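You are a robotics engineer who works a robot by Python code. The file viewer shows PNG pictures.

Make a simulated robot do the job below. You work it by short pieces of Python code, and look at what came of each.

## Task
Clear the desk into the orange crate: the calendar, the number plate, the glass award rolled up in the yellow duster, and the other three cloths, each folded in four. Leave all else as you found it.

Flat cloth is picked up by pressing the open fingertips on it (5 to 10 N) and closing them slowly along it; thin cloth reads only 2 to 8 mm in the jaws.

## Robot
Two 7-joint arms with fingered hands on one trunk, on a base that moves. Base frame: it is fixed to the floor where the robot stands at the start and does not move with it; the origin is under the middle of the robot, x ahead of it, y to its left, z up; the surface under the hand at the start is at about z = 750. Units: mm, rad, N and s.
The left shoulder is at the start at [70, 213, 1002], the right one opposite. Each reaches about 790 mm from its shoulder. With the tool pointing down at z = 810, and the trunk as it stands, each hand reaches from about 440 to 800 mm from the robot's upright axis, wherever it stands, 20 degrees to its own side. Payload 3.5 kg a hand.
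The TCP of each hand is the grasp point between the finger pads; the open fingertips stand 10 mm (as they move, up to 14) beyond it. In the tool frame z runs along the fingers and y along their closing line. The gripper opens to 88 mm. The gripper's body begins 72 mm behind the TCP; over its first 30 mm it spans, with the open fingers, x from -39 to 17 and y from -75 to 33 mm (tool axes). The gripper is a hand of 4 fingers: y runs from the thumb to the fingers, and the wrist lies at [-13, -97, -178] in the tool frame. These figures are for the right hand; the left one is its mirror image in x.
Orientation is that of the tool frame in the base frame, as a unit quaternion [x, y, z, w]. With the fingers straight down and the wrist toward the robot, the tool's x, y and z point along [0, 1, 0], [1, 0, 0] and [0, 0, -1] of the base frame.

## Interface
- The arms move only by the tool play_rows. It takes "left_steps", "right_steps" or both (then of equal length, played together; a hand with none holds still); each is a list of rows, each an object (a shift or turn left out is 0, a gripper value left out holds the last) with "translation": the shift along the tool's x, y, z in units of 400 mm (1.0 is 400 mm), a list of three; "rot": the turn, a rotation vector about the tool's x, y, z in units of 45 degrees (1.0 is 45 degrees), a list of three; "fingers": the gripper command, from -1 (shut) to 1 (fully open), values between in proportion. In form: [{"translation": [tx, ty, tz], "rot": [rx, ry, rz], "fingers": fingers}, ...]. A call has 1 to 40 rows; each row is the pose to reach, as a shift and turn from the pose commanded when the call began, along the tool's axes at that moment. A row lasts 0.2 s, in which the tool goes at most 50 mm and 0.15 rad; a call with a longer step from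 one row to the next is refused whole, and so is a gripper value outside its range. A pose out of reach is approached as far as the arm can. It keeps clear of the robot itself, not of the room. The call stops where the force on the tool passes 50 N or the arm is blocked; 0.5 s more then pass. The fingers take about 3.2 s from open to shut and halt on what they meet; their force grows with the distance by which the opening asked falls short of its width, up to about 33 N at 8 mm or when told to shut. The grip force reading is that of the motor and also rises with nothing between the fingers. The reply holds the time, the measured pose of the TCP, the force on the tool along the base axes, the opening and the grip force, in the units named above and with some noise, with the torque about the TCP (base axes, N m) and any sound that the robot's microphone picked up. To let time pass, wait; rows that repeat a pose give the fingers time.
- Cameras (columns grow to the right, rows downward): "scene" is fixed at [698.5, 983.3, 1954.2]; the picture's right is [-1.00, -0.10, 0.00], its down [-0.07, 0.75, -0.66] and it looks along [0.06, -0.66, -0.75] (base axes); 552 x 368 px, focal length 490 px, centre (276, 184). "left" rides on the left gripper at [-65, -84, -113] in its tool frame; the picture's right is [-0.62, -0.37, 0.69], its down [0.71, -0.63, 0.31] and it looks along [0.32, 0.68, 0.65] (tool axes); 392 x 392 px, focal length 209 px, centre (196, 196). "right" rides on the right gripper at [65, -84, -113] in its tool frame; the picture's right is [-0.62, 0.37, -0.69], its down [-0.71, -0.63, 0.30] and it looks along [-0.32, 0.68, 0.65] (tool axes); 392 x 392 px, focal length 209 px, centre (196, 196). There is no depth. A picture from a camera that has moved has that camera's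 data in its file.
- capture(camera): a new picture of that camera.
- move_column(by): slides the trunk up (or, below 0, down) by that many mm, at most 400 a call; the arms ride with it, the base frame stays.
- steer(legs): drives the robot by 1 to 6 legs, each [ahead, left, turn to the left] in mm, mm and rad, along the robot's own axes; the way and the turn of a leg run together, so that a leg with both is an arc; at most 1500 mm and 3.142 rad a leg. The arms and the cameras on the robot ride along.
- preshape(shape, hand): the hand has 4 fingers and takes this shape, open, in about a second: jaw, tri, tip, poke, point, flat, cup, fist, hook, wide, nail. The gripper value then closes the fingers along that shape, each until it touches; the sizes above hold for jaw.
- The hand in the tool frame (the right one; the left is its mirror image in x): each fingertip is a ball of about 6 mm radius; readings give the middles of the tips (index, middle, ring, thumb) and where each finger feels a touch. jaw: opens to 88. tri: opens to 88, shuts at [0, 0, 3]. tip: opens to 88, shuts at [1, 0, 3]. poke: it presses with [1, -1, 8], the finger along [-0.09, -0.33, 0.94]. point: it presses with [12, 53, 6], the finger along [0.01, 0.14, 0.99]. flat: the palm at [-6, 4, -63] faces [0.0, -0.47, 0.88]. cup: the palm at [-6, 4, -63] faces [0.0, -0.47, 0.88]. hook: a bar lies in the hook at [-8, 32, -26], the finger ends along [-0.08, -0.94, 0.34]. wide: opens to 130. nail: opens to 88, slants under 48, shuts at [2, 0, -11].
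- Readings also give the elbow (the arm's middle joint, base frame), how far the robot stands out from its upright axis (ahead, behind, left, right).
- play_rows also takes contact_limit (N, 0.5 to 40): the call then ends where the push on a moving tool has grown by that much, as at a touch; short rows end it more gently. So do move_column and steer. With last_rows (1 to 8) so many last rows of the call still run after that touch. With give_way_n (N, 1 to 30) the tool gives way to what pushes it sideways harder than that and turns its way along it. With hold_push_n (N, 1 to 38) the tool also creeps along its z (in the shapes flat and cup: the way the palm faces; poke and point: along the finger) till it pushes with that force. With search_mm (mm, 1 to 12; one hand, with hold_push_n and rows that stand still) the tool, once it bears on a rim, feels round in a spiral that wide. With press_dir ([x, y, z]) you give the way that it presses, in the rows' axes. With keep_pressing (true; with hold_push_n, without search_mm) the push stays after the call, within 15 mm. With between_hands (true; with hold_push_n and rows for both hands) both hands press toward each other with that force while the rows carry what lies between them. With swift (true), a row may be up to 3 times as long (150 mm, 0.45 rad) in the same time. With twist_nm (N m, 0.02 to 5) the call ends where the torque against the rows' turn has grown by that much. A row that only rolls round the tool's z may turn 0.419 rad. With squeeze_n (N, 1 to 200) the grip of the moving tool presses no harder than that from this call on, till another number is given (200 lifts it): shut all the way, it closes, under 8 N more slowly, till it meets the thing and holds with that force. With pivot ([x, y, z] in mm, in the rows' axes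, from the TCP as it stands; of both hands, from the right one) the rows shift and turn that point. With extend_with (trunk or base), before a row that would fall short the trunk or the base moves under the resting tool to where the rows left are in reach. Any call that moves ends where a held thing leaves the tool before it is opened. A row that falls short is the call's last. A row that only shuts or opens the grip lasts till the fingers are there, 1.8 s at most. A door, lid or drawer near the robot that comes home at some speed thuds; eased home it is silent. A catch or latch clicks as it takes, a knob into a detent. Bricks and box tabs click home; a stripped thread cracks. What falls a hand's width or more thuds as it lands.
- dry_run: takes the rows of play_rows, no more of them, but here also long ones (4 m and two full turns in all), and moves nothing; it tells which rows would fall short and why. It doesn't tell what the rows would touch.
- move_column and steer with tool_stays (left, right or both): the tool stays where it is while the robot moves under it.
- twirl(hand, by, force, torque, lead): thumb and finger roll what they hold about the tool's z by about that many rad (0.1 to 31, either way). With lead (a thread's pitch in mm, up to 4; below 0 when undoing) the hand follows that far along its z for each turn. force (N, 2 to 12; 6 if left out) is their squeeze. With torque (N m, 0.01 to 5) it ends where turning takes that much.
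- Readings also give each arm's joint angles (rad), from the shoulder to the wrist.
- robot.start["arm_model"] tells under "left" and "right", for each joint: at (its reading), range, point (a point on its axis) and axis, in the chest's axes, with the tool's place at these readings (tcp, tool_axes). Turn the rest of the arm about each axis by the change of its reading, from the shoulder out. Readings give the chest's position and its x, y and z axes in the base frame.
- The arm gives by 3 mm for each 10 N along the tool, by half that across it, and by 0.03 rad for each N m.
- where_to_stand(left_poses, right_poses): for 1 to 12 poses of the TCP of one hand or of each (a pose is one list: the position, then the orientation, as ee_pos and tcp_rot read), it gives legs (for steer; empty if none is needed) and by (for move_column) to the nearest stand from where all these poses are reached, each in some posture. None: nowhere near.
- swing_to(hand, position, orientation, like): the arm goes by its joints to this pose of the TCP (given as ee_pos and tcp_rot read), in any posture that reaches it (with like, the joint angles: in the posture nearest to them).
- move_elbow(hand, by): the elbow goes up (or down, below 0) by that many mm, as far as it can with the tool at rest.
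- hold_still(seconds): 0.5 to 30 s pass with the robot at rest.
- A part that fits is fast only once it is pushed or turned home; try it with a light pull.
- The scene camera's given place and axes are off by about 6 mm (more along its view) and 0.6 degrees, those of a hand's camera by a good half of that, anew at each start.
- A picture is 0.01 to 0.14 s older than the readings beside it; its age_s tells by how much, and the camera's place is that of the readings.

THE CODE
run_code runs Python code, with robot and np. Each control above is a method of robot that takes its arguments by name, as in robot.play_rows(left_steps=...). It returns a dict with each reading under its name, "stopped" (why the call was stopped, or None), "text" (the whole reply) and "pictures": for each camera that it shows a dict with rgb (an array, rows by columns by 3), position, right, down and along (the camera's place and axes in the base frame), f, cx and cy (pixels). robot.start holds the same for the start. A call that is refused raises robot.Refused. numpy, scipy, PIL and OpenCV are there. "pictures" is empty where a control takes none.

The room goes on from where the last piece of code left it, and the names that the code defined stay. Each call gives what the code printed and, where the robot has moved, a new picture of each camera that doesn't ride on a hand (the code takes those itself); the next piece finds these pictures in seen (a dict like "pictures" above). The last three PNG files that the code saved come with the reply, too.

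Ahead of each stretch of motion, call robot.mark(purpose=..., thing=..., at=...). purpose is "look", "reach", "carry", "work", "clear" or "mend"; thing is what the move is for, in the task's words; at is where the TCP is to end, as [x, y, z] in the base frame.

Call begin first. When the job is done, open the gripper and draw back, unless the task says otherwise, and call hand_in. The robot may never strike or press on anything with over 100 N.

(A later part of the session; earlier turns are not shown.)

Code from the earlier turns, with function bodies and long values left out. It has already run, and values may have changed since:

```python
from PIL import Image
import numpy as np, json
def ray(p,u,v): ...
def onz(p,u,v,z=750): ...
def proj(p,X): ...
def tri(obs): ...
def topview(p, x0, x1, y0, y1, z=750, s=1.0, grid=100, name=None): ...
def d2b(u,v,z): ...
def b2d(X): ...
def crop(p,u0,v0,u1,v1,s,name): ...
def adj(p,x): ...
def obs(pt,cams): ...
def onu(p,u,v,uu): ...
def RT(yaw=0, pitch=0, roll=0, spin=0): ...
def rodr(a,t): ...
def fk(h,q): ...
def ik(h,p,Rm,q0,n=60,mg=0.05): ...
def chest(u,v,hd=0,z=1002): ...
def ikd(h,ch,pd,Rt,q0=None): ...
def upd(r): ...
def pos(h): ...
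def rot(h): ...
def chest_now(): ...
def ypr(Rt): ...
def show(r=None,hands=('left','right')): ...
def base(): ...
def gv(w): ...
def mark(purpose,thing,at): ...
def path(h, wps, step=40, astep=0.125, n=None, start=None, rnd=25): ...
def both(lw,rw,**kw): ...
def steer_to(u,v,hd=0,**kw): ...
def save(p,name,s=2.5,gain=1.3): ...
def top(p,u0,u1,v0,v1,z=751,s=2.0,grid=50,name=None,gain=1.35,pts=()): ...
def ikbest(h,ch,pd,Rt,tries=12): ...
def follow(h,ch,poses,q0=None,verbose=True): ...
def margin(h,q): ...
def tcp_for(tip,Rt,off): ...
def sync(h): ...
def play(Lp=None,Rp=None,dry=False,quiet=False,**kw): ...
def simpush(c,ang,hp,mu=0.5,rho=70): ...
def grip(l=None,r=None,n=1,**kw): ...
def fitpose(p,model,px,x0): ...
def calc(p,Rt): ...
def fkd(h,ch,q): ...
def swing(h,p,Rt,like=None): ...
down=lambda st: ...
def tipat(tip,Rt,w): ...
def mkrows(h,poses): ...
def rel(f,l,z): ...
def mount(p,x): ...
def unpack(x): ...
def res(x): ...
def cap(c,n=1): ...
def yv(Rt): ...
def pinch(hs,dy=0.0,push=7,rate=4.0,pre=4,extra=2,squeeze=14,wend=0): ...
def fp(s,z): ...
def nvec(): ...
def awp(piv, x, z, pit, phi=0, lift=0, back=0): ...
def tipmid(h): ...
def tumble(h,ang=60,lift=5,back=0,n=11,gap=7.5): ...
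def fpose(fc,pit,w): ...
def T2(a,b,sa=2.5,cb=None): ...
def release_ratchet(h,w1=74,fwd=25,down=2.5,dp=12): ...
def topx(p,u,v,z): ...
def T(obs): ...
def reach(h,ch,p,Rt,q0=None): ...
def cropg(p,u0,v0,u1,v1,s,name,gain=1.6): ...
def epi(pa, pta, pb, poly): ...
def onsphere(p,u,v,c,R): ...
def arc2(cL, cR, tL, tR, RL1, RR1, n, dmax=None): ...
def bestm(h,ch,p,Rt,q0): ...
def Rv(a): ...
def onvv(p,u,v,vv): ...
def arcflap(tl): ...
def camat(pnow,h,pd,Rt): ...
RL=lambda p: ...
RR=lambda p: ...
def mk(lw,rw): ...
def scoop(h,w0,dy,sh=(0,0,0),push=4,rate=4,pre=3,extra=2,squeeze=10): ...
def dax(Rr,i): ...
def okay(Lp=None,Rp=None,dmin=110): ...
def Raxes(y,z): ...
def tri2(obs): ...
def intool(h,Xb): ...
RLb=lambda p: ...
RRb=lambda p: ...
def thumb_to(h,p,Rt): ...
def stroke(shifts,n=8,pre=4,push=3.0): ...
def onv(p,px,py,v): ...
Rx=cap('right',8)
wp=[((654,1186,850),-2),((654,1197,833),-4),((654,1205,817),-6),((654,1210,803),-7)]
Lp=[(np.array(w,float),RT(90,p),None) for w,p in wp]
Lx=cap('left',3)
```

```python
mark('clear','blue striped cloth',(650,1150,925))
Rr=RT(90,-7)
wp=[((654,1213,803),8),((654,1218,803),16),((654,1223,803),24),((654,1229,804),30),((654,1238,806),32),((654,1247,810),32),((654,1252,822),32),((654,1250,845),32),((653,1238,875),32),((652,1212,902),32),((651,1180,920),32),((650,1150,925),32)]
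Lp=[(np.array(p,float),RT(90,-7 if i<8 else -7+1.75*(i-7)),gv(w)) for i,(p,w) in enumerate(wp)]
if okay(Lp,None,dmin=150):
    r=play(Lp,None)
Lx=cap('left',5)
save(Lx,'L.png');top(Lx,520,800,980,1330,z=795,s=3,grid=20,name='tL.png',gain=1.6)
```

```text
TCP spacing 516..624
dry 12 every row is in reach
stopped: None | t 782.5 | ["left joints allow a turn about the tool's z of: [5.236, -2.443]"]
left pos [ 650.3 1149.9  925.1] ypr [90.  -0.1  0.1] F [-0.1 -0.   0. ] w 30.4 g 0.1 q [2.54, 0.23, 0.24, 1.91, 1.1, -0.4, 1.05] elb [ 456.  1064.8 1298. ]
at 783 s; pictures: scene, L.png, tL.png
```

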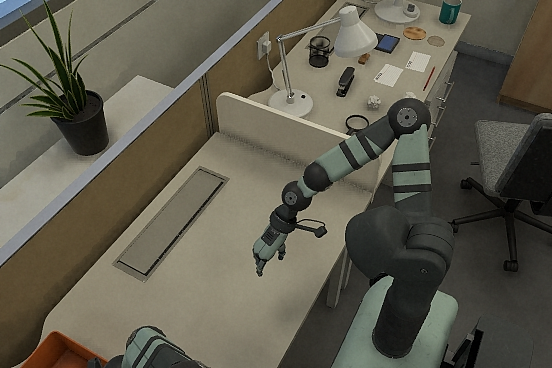

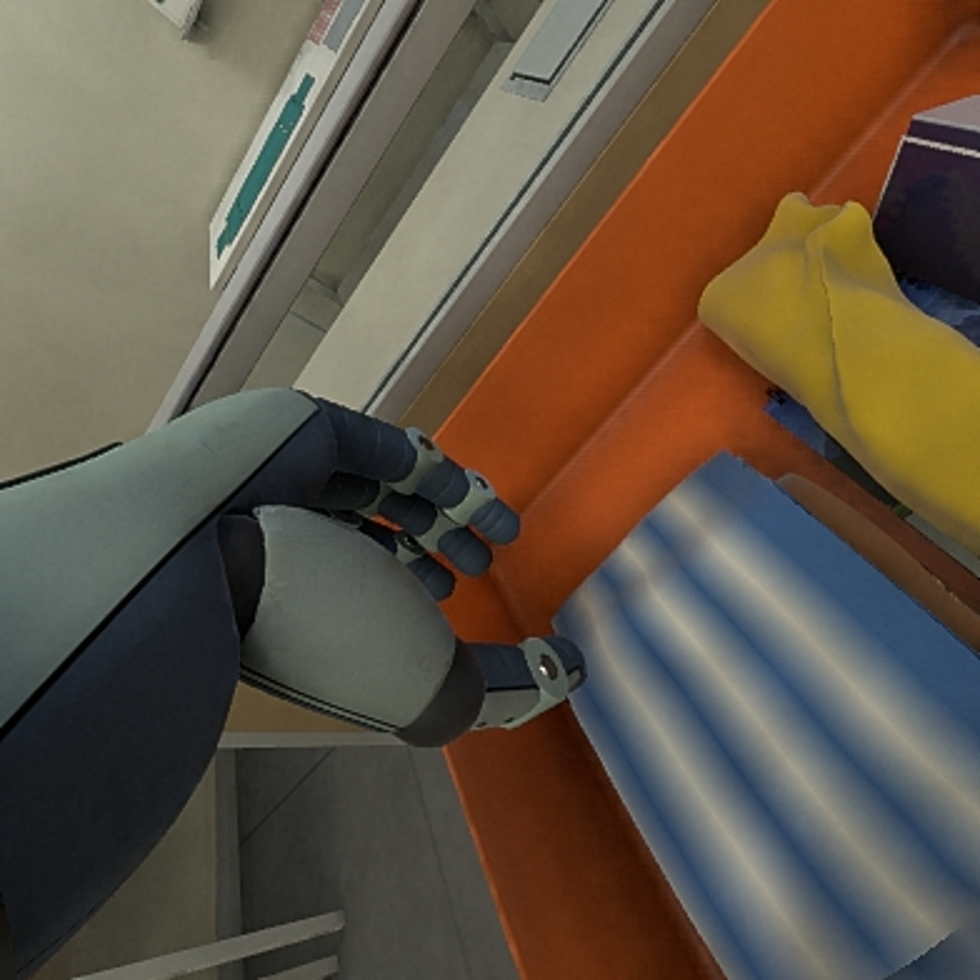

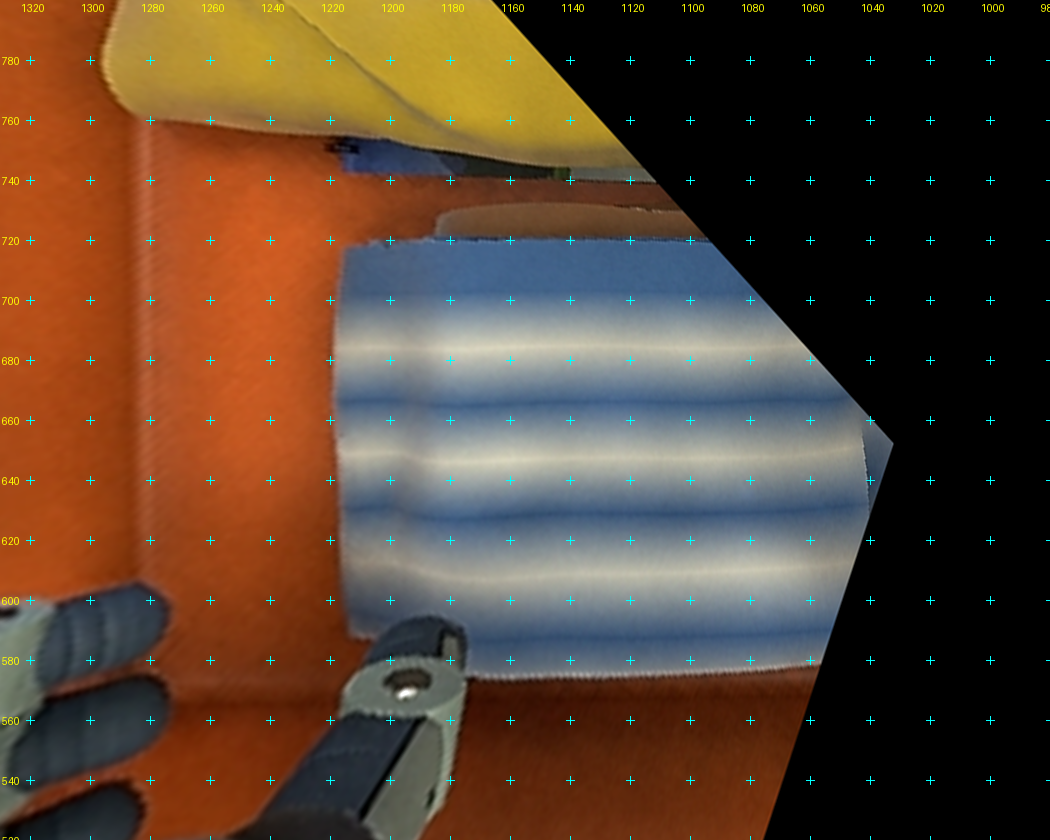

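```python
mark('clear','blue striped cloth',(640,1045,965))
Lp=path('left',[((646,1095,950),RT(88),gv(45)),((640,1045,965),RT(84),gv(58))],step=30,rnd=15)
if okay(Lp,None,dmin=150):
    r=play(Lp,None)
Lx=cap('left',6)
save(Lx,'L.png');top(Lx,520,800,960,1310,z=795,s=3,grid=20,name='tL.png',gain=1.6)
```

```text
TCP spacing 414..506
dry 6 every row is in reach
stopped: None | t 784.1 | ["left joints allow a turn about the tool's z of: [5.061, -2.094]"]
left pos [ 640.1 1045.3  965. ] ypr [83.9  0.2  0.1] F [-0.3 -0.   0.1] w 58.5 g 0.0 q [2.64, 0.05, 0.48, 1.98, 1.15, -0.57, 1.15] elb [ 433.  1007.2 1322.9]
at 784 s; pictures: scene, L.png, tL.png
```

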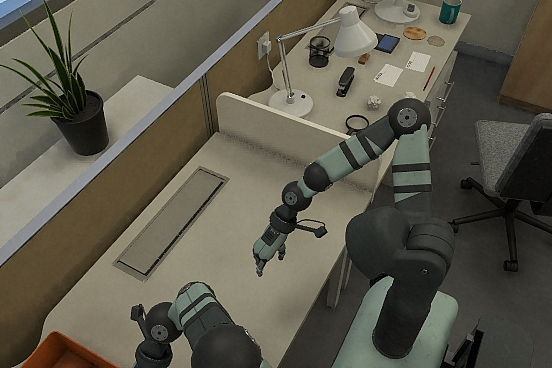

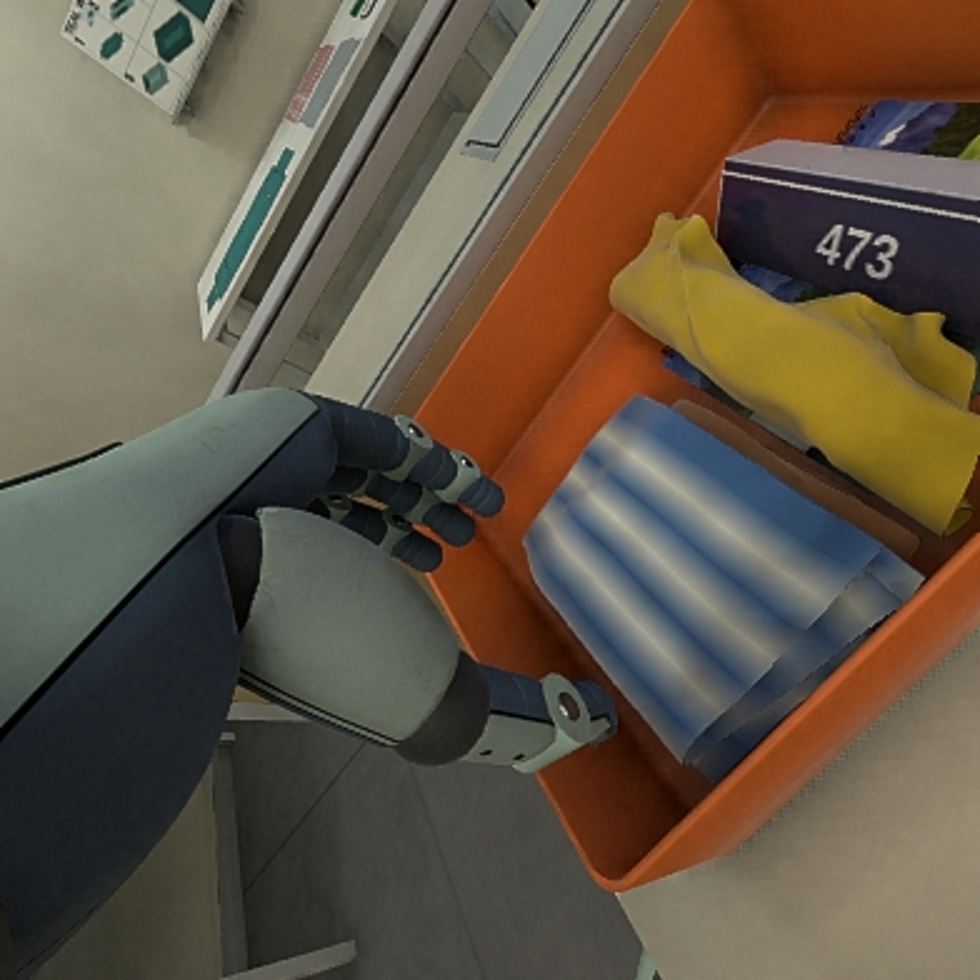

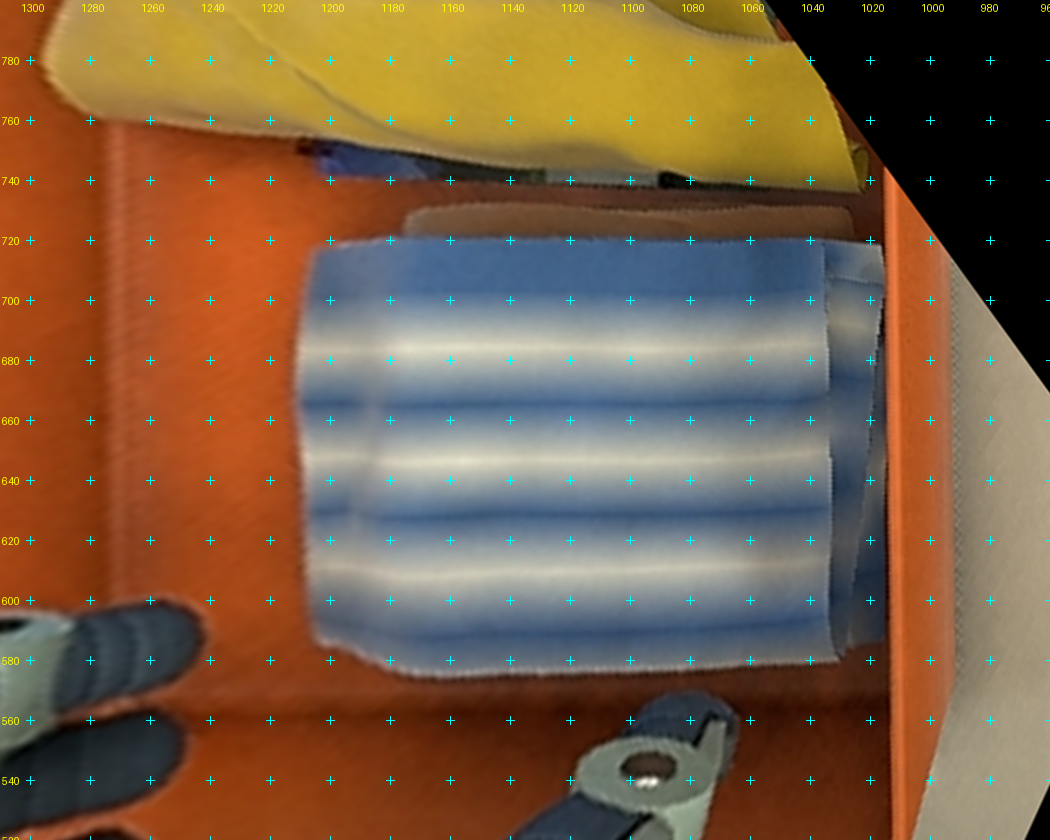

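```python
Lx=cap('left',10)
cropg(Lx,230,20,392,230,5,'cL.png',gain=1.7)
cropg(Lx,200,150,392,330,5,'cL2.png',gain=1.9)
```

```text
at 784 s; pictures: cL.png, cL2.png
```

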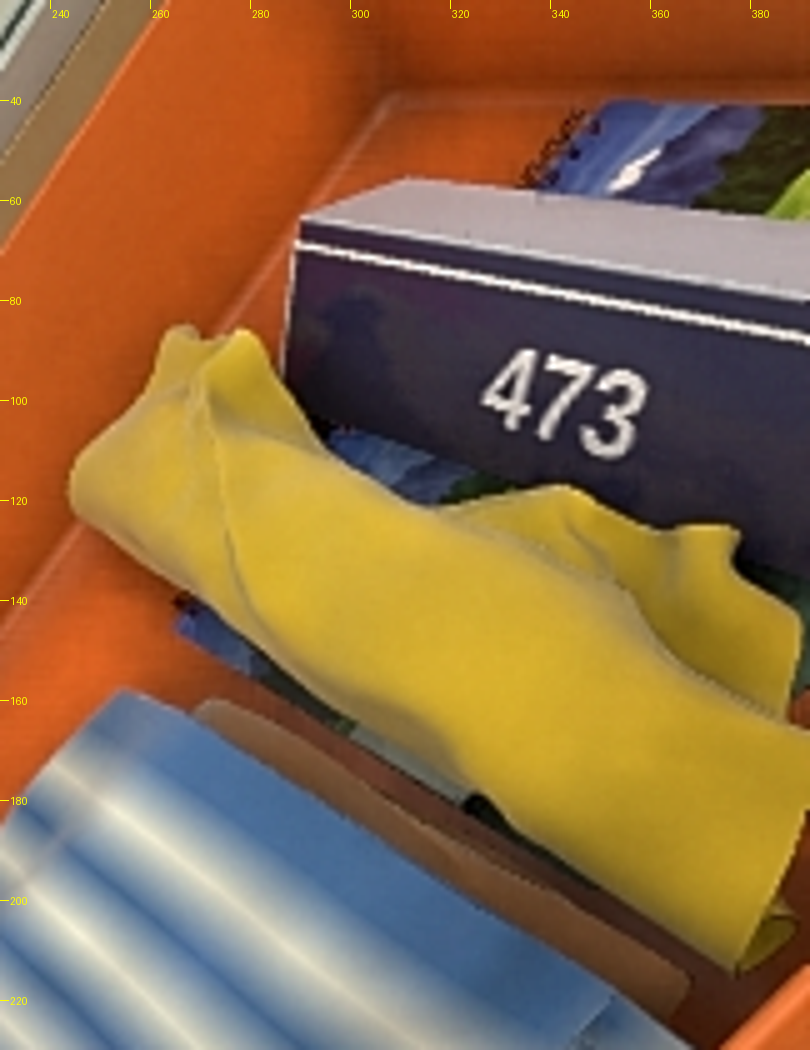

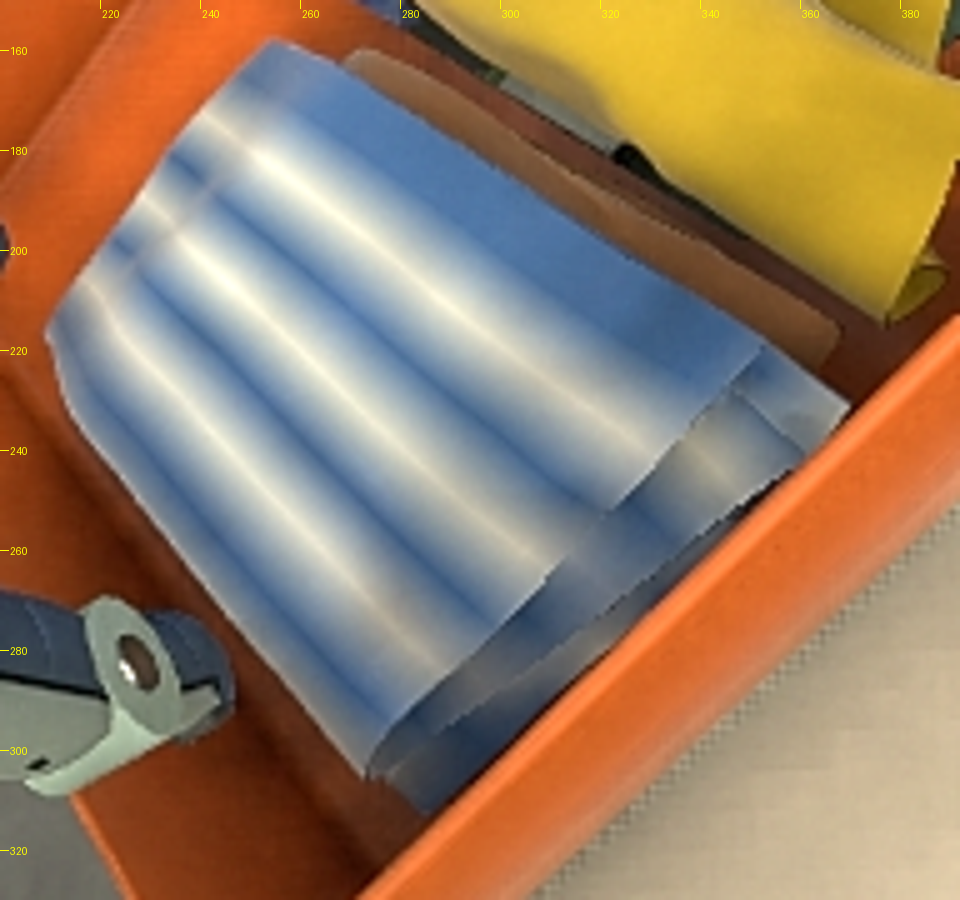

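```python
mark('clear','orange crate',(575,940,985))
pl=pos('left');pr=pos('right')
n=8;Lp=[];Rp=[]
for i in range(1,n+1):
    t=i/n
    Lp.append((pl+(np.array([590,945,985])-pl)*t,RT(84-44*t),gv(58+30*t)))
    Rp.append((pr+(np.array([570,615,940])-pr)*t,RT(71-26*t),gv(56+32*t)))
if okay(Lp,Rp,dmin=200):
    r=play(Lp,Rp)
Lx=cap('left',4);Rx=cap('right',4);Sx=cap('scene',4)
save(Lx,'L.png');save(Rx,'R.png');save(Sx,'S.png')
```

```text
TCP spacing 334..404
dry 8 every row is in reach
stopped: None | t 786.9 | ["left joints allow a turn about the tool's z of: [4.189, -2.793]", "right joints allow a turn about the tool's z of: [0.0, -2.618]"]
left pos [589.6 945.  985.2] ypr [40.2 -0.1 -0.2] F [-0.1 -0.  -0.3] w 82.6 g 0.0 q [2.78, 0.2, 0.92, 2.35, 1.17, -0.34, 0.92] elb [ 389.4 1040.6 1344. ]
right pos [569.2 616.6 939.9] ypr [45.2  0.2 -0. ] F [-0.  -0.2  1.3] w 86.0 g 0.0 q [2.96, 0.83, 0.28, 2.48, 0.39, -0.12, -0.97] elb [ 331.6  365.7 1272. ]
at 787 s; pictures: scene, L.png, R.png, S.png
```

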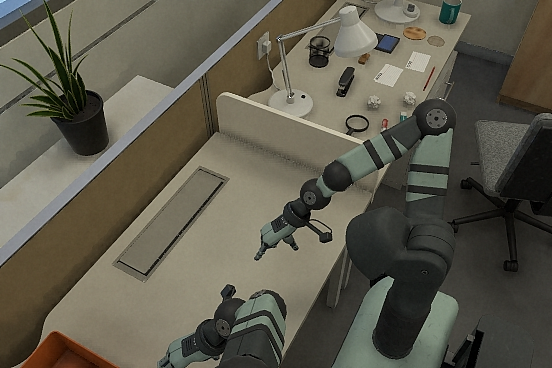

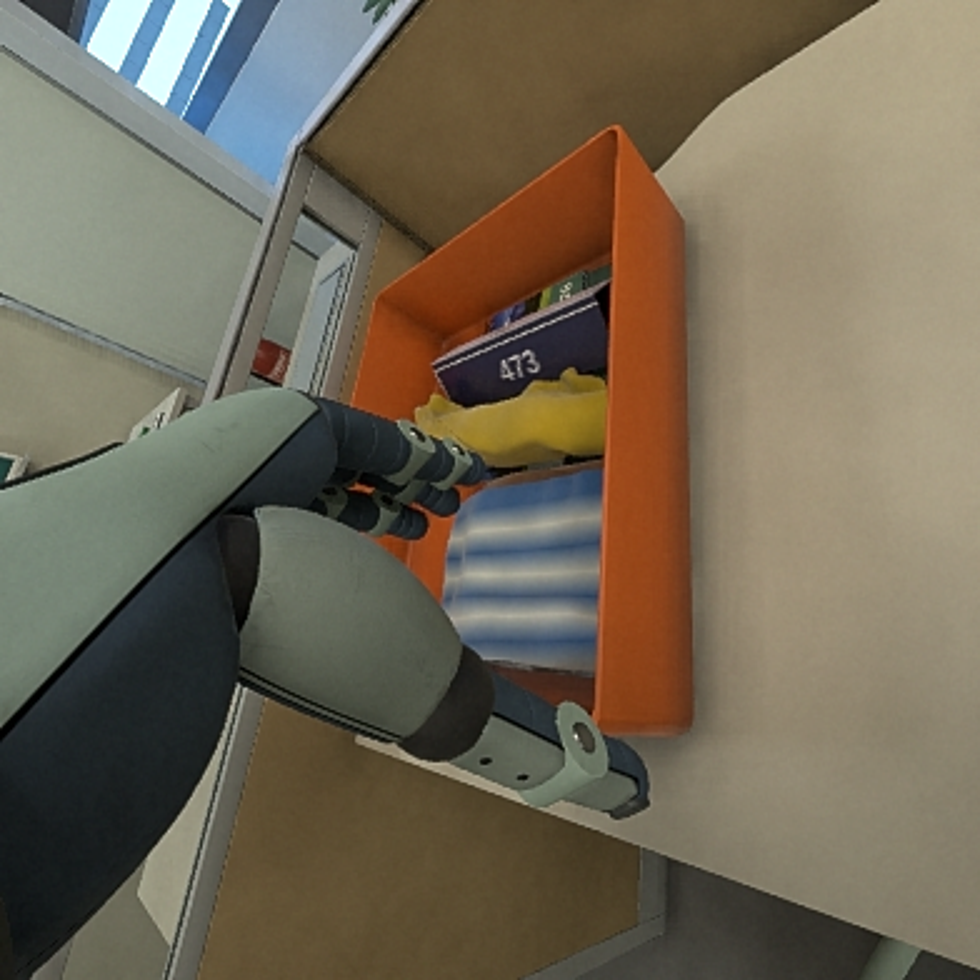

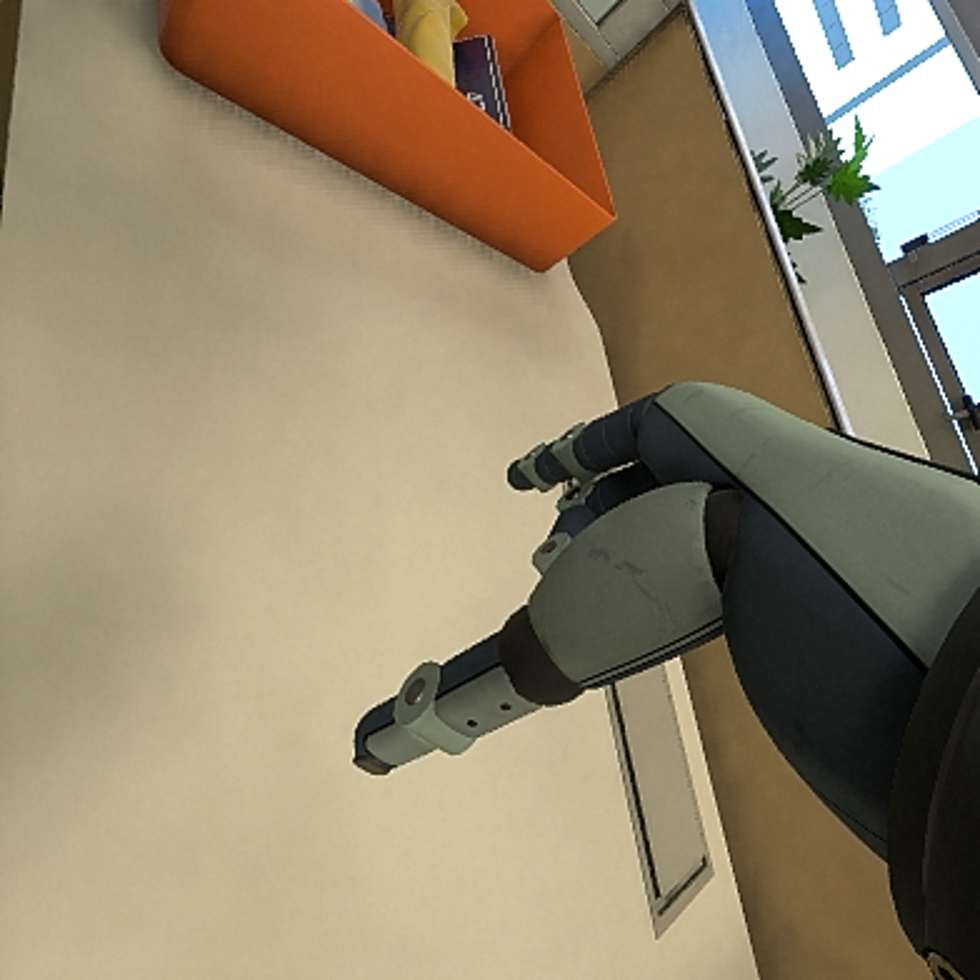

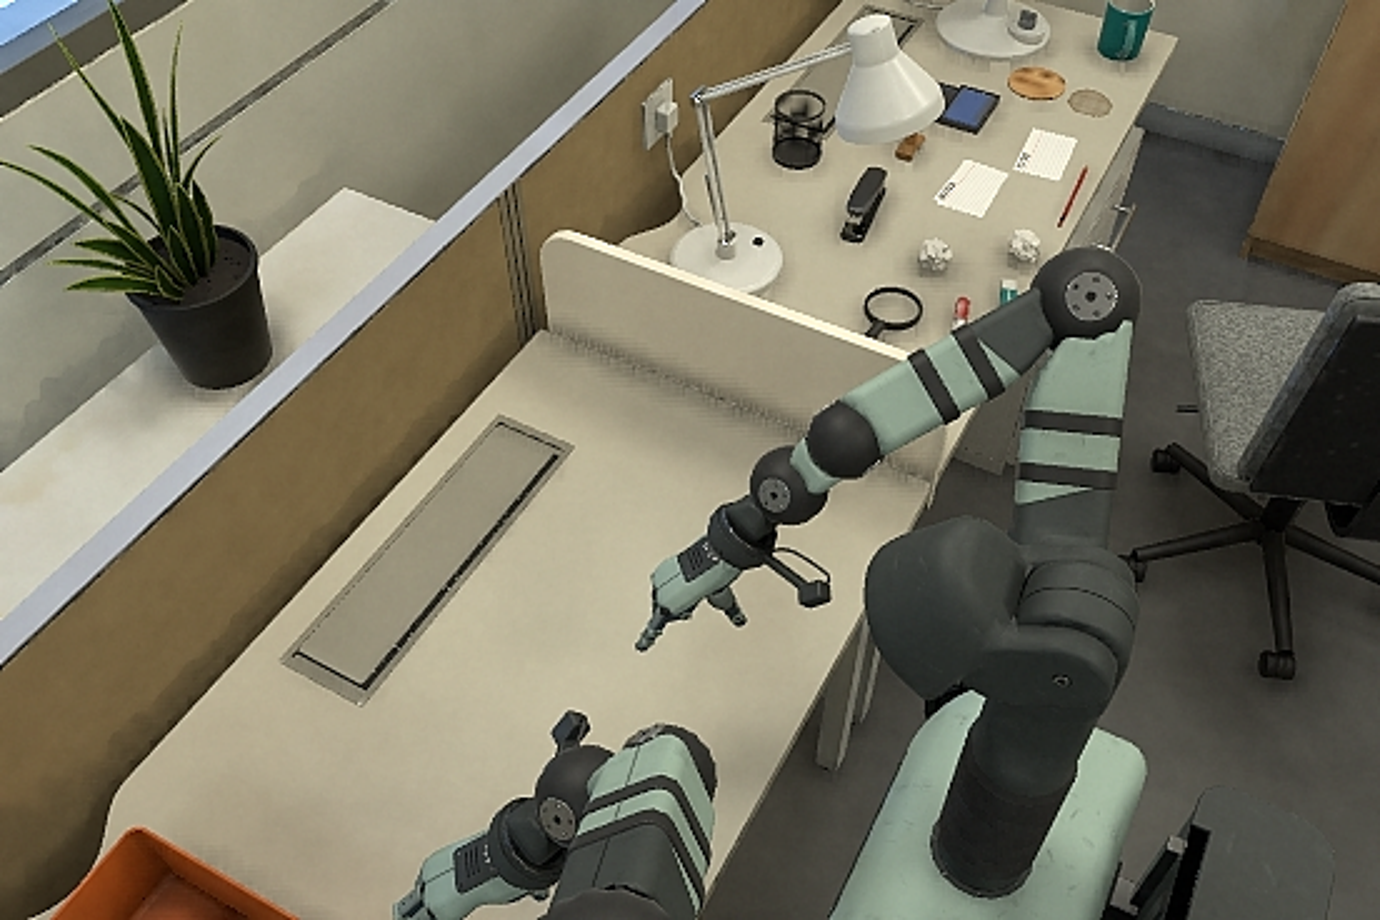

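```python
a=robot.start['pictures']['scene']['rgb'];b=Sx['rgb']
d=np.clip(np.abs(a.astype(float)-b).sum(2)*2,0,255).astype(np.uint8)
im=Image.new('RGB',(1104,736));im.paste(Image.fromarray(a),(0,0));im.paste(Image.fromarray(b),(552,0));im.paste(Image.fromarray(d).convert('RGB'),(0,368));im.save('cmp.png')
```

```text
at 787 s; pictures: cmp.png
```

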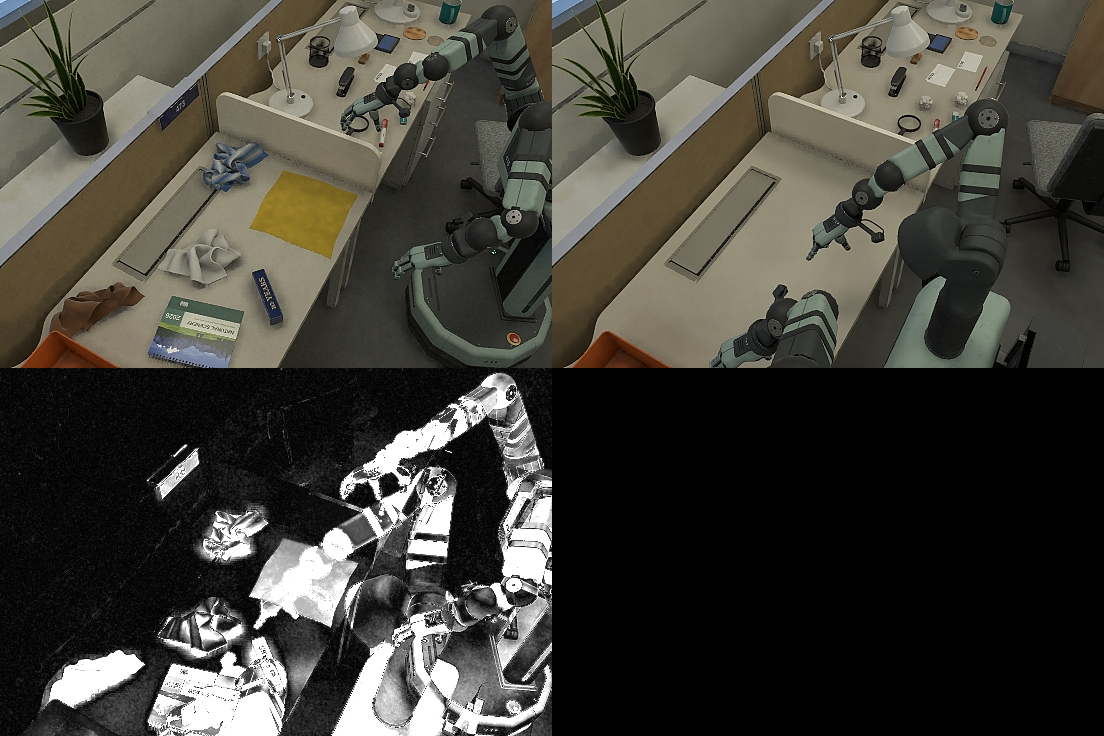

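Request:
hand_in()

```text
Handed in.
```

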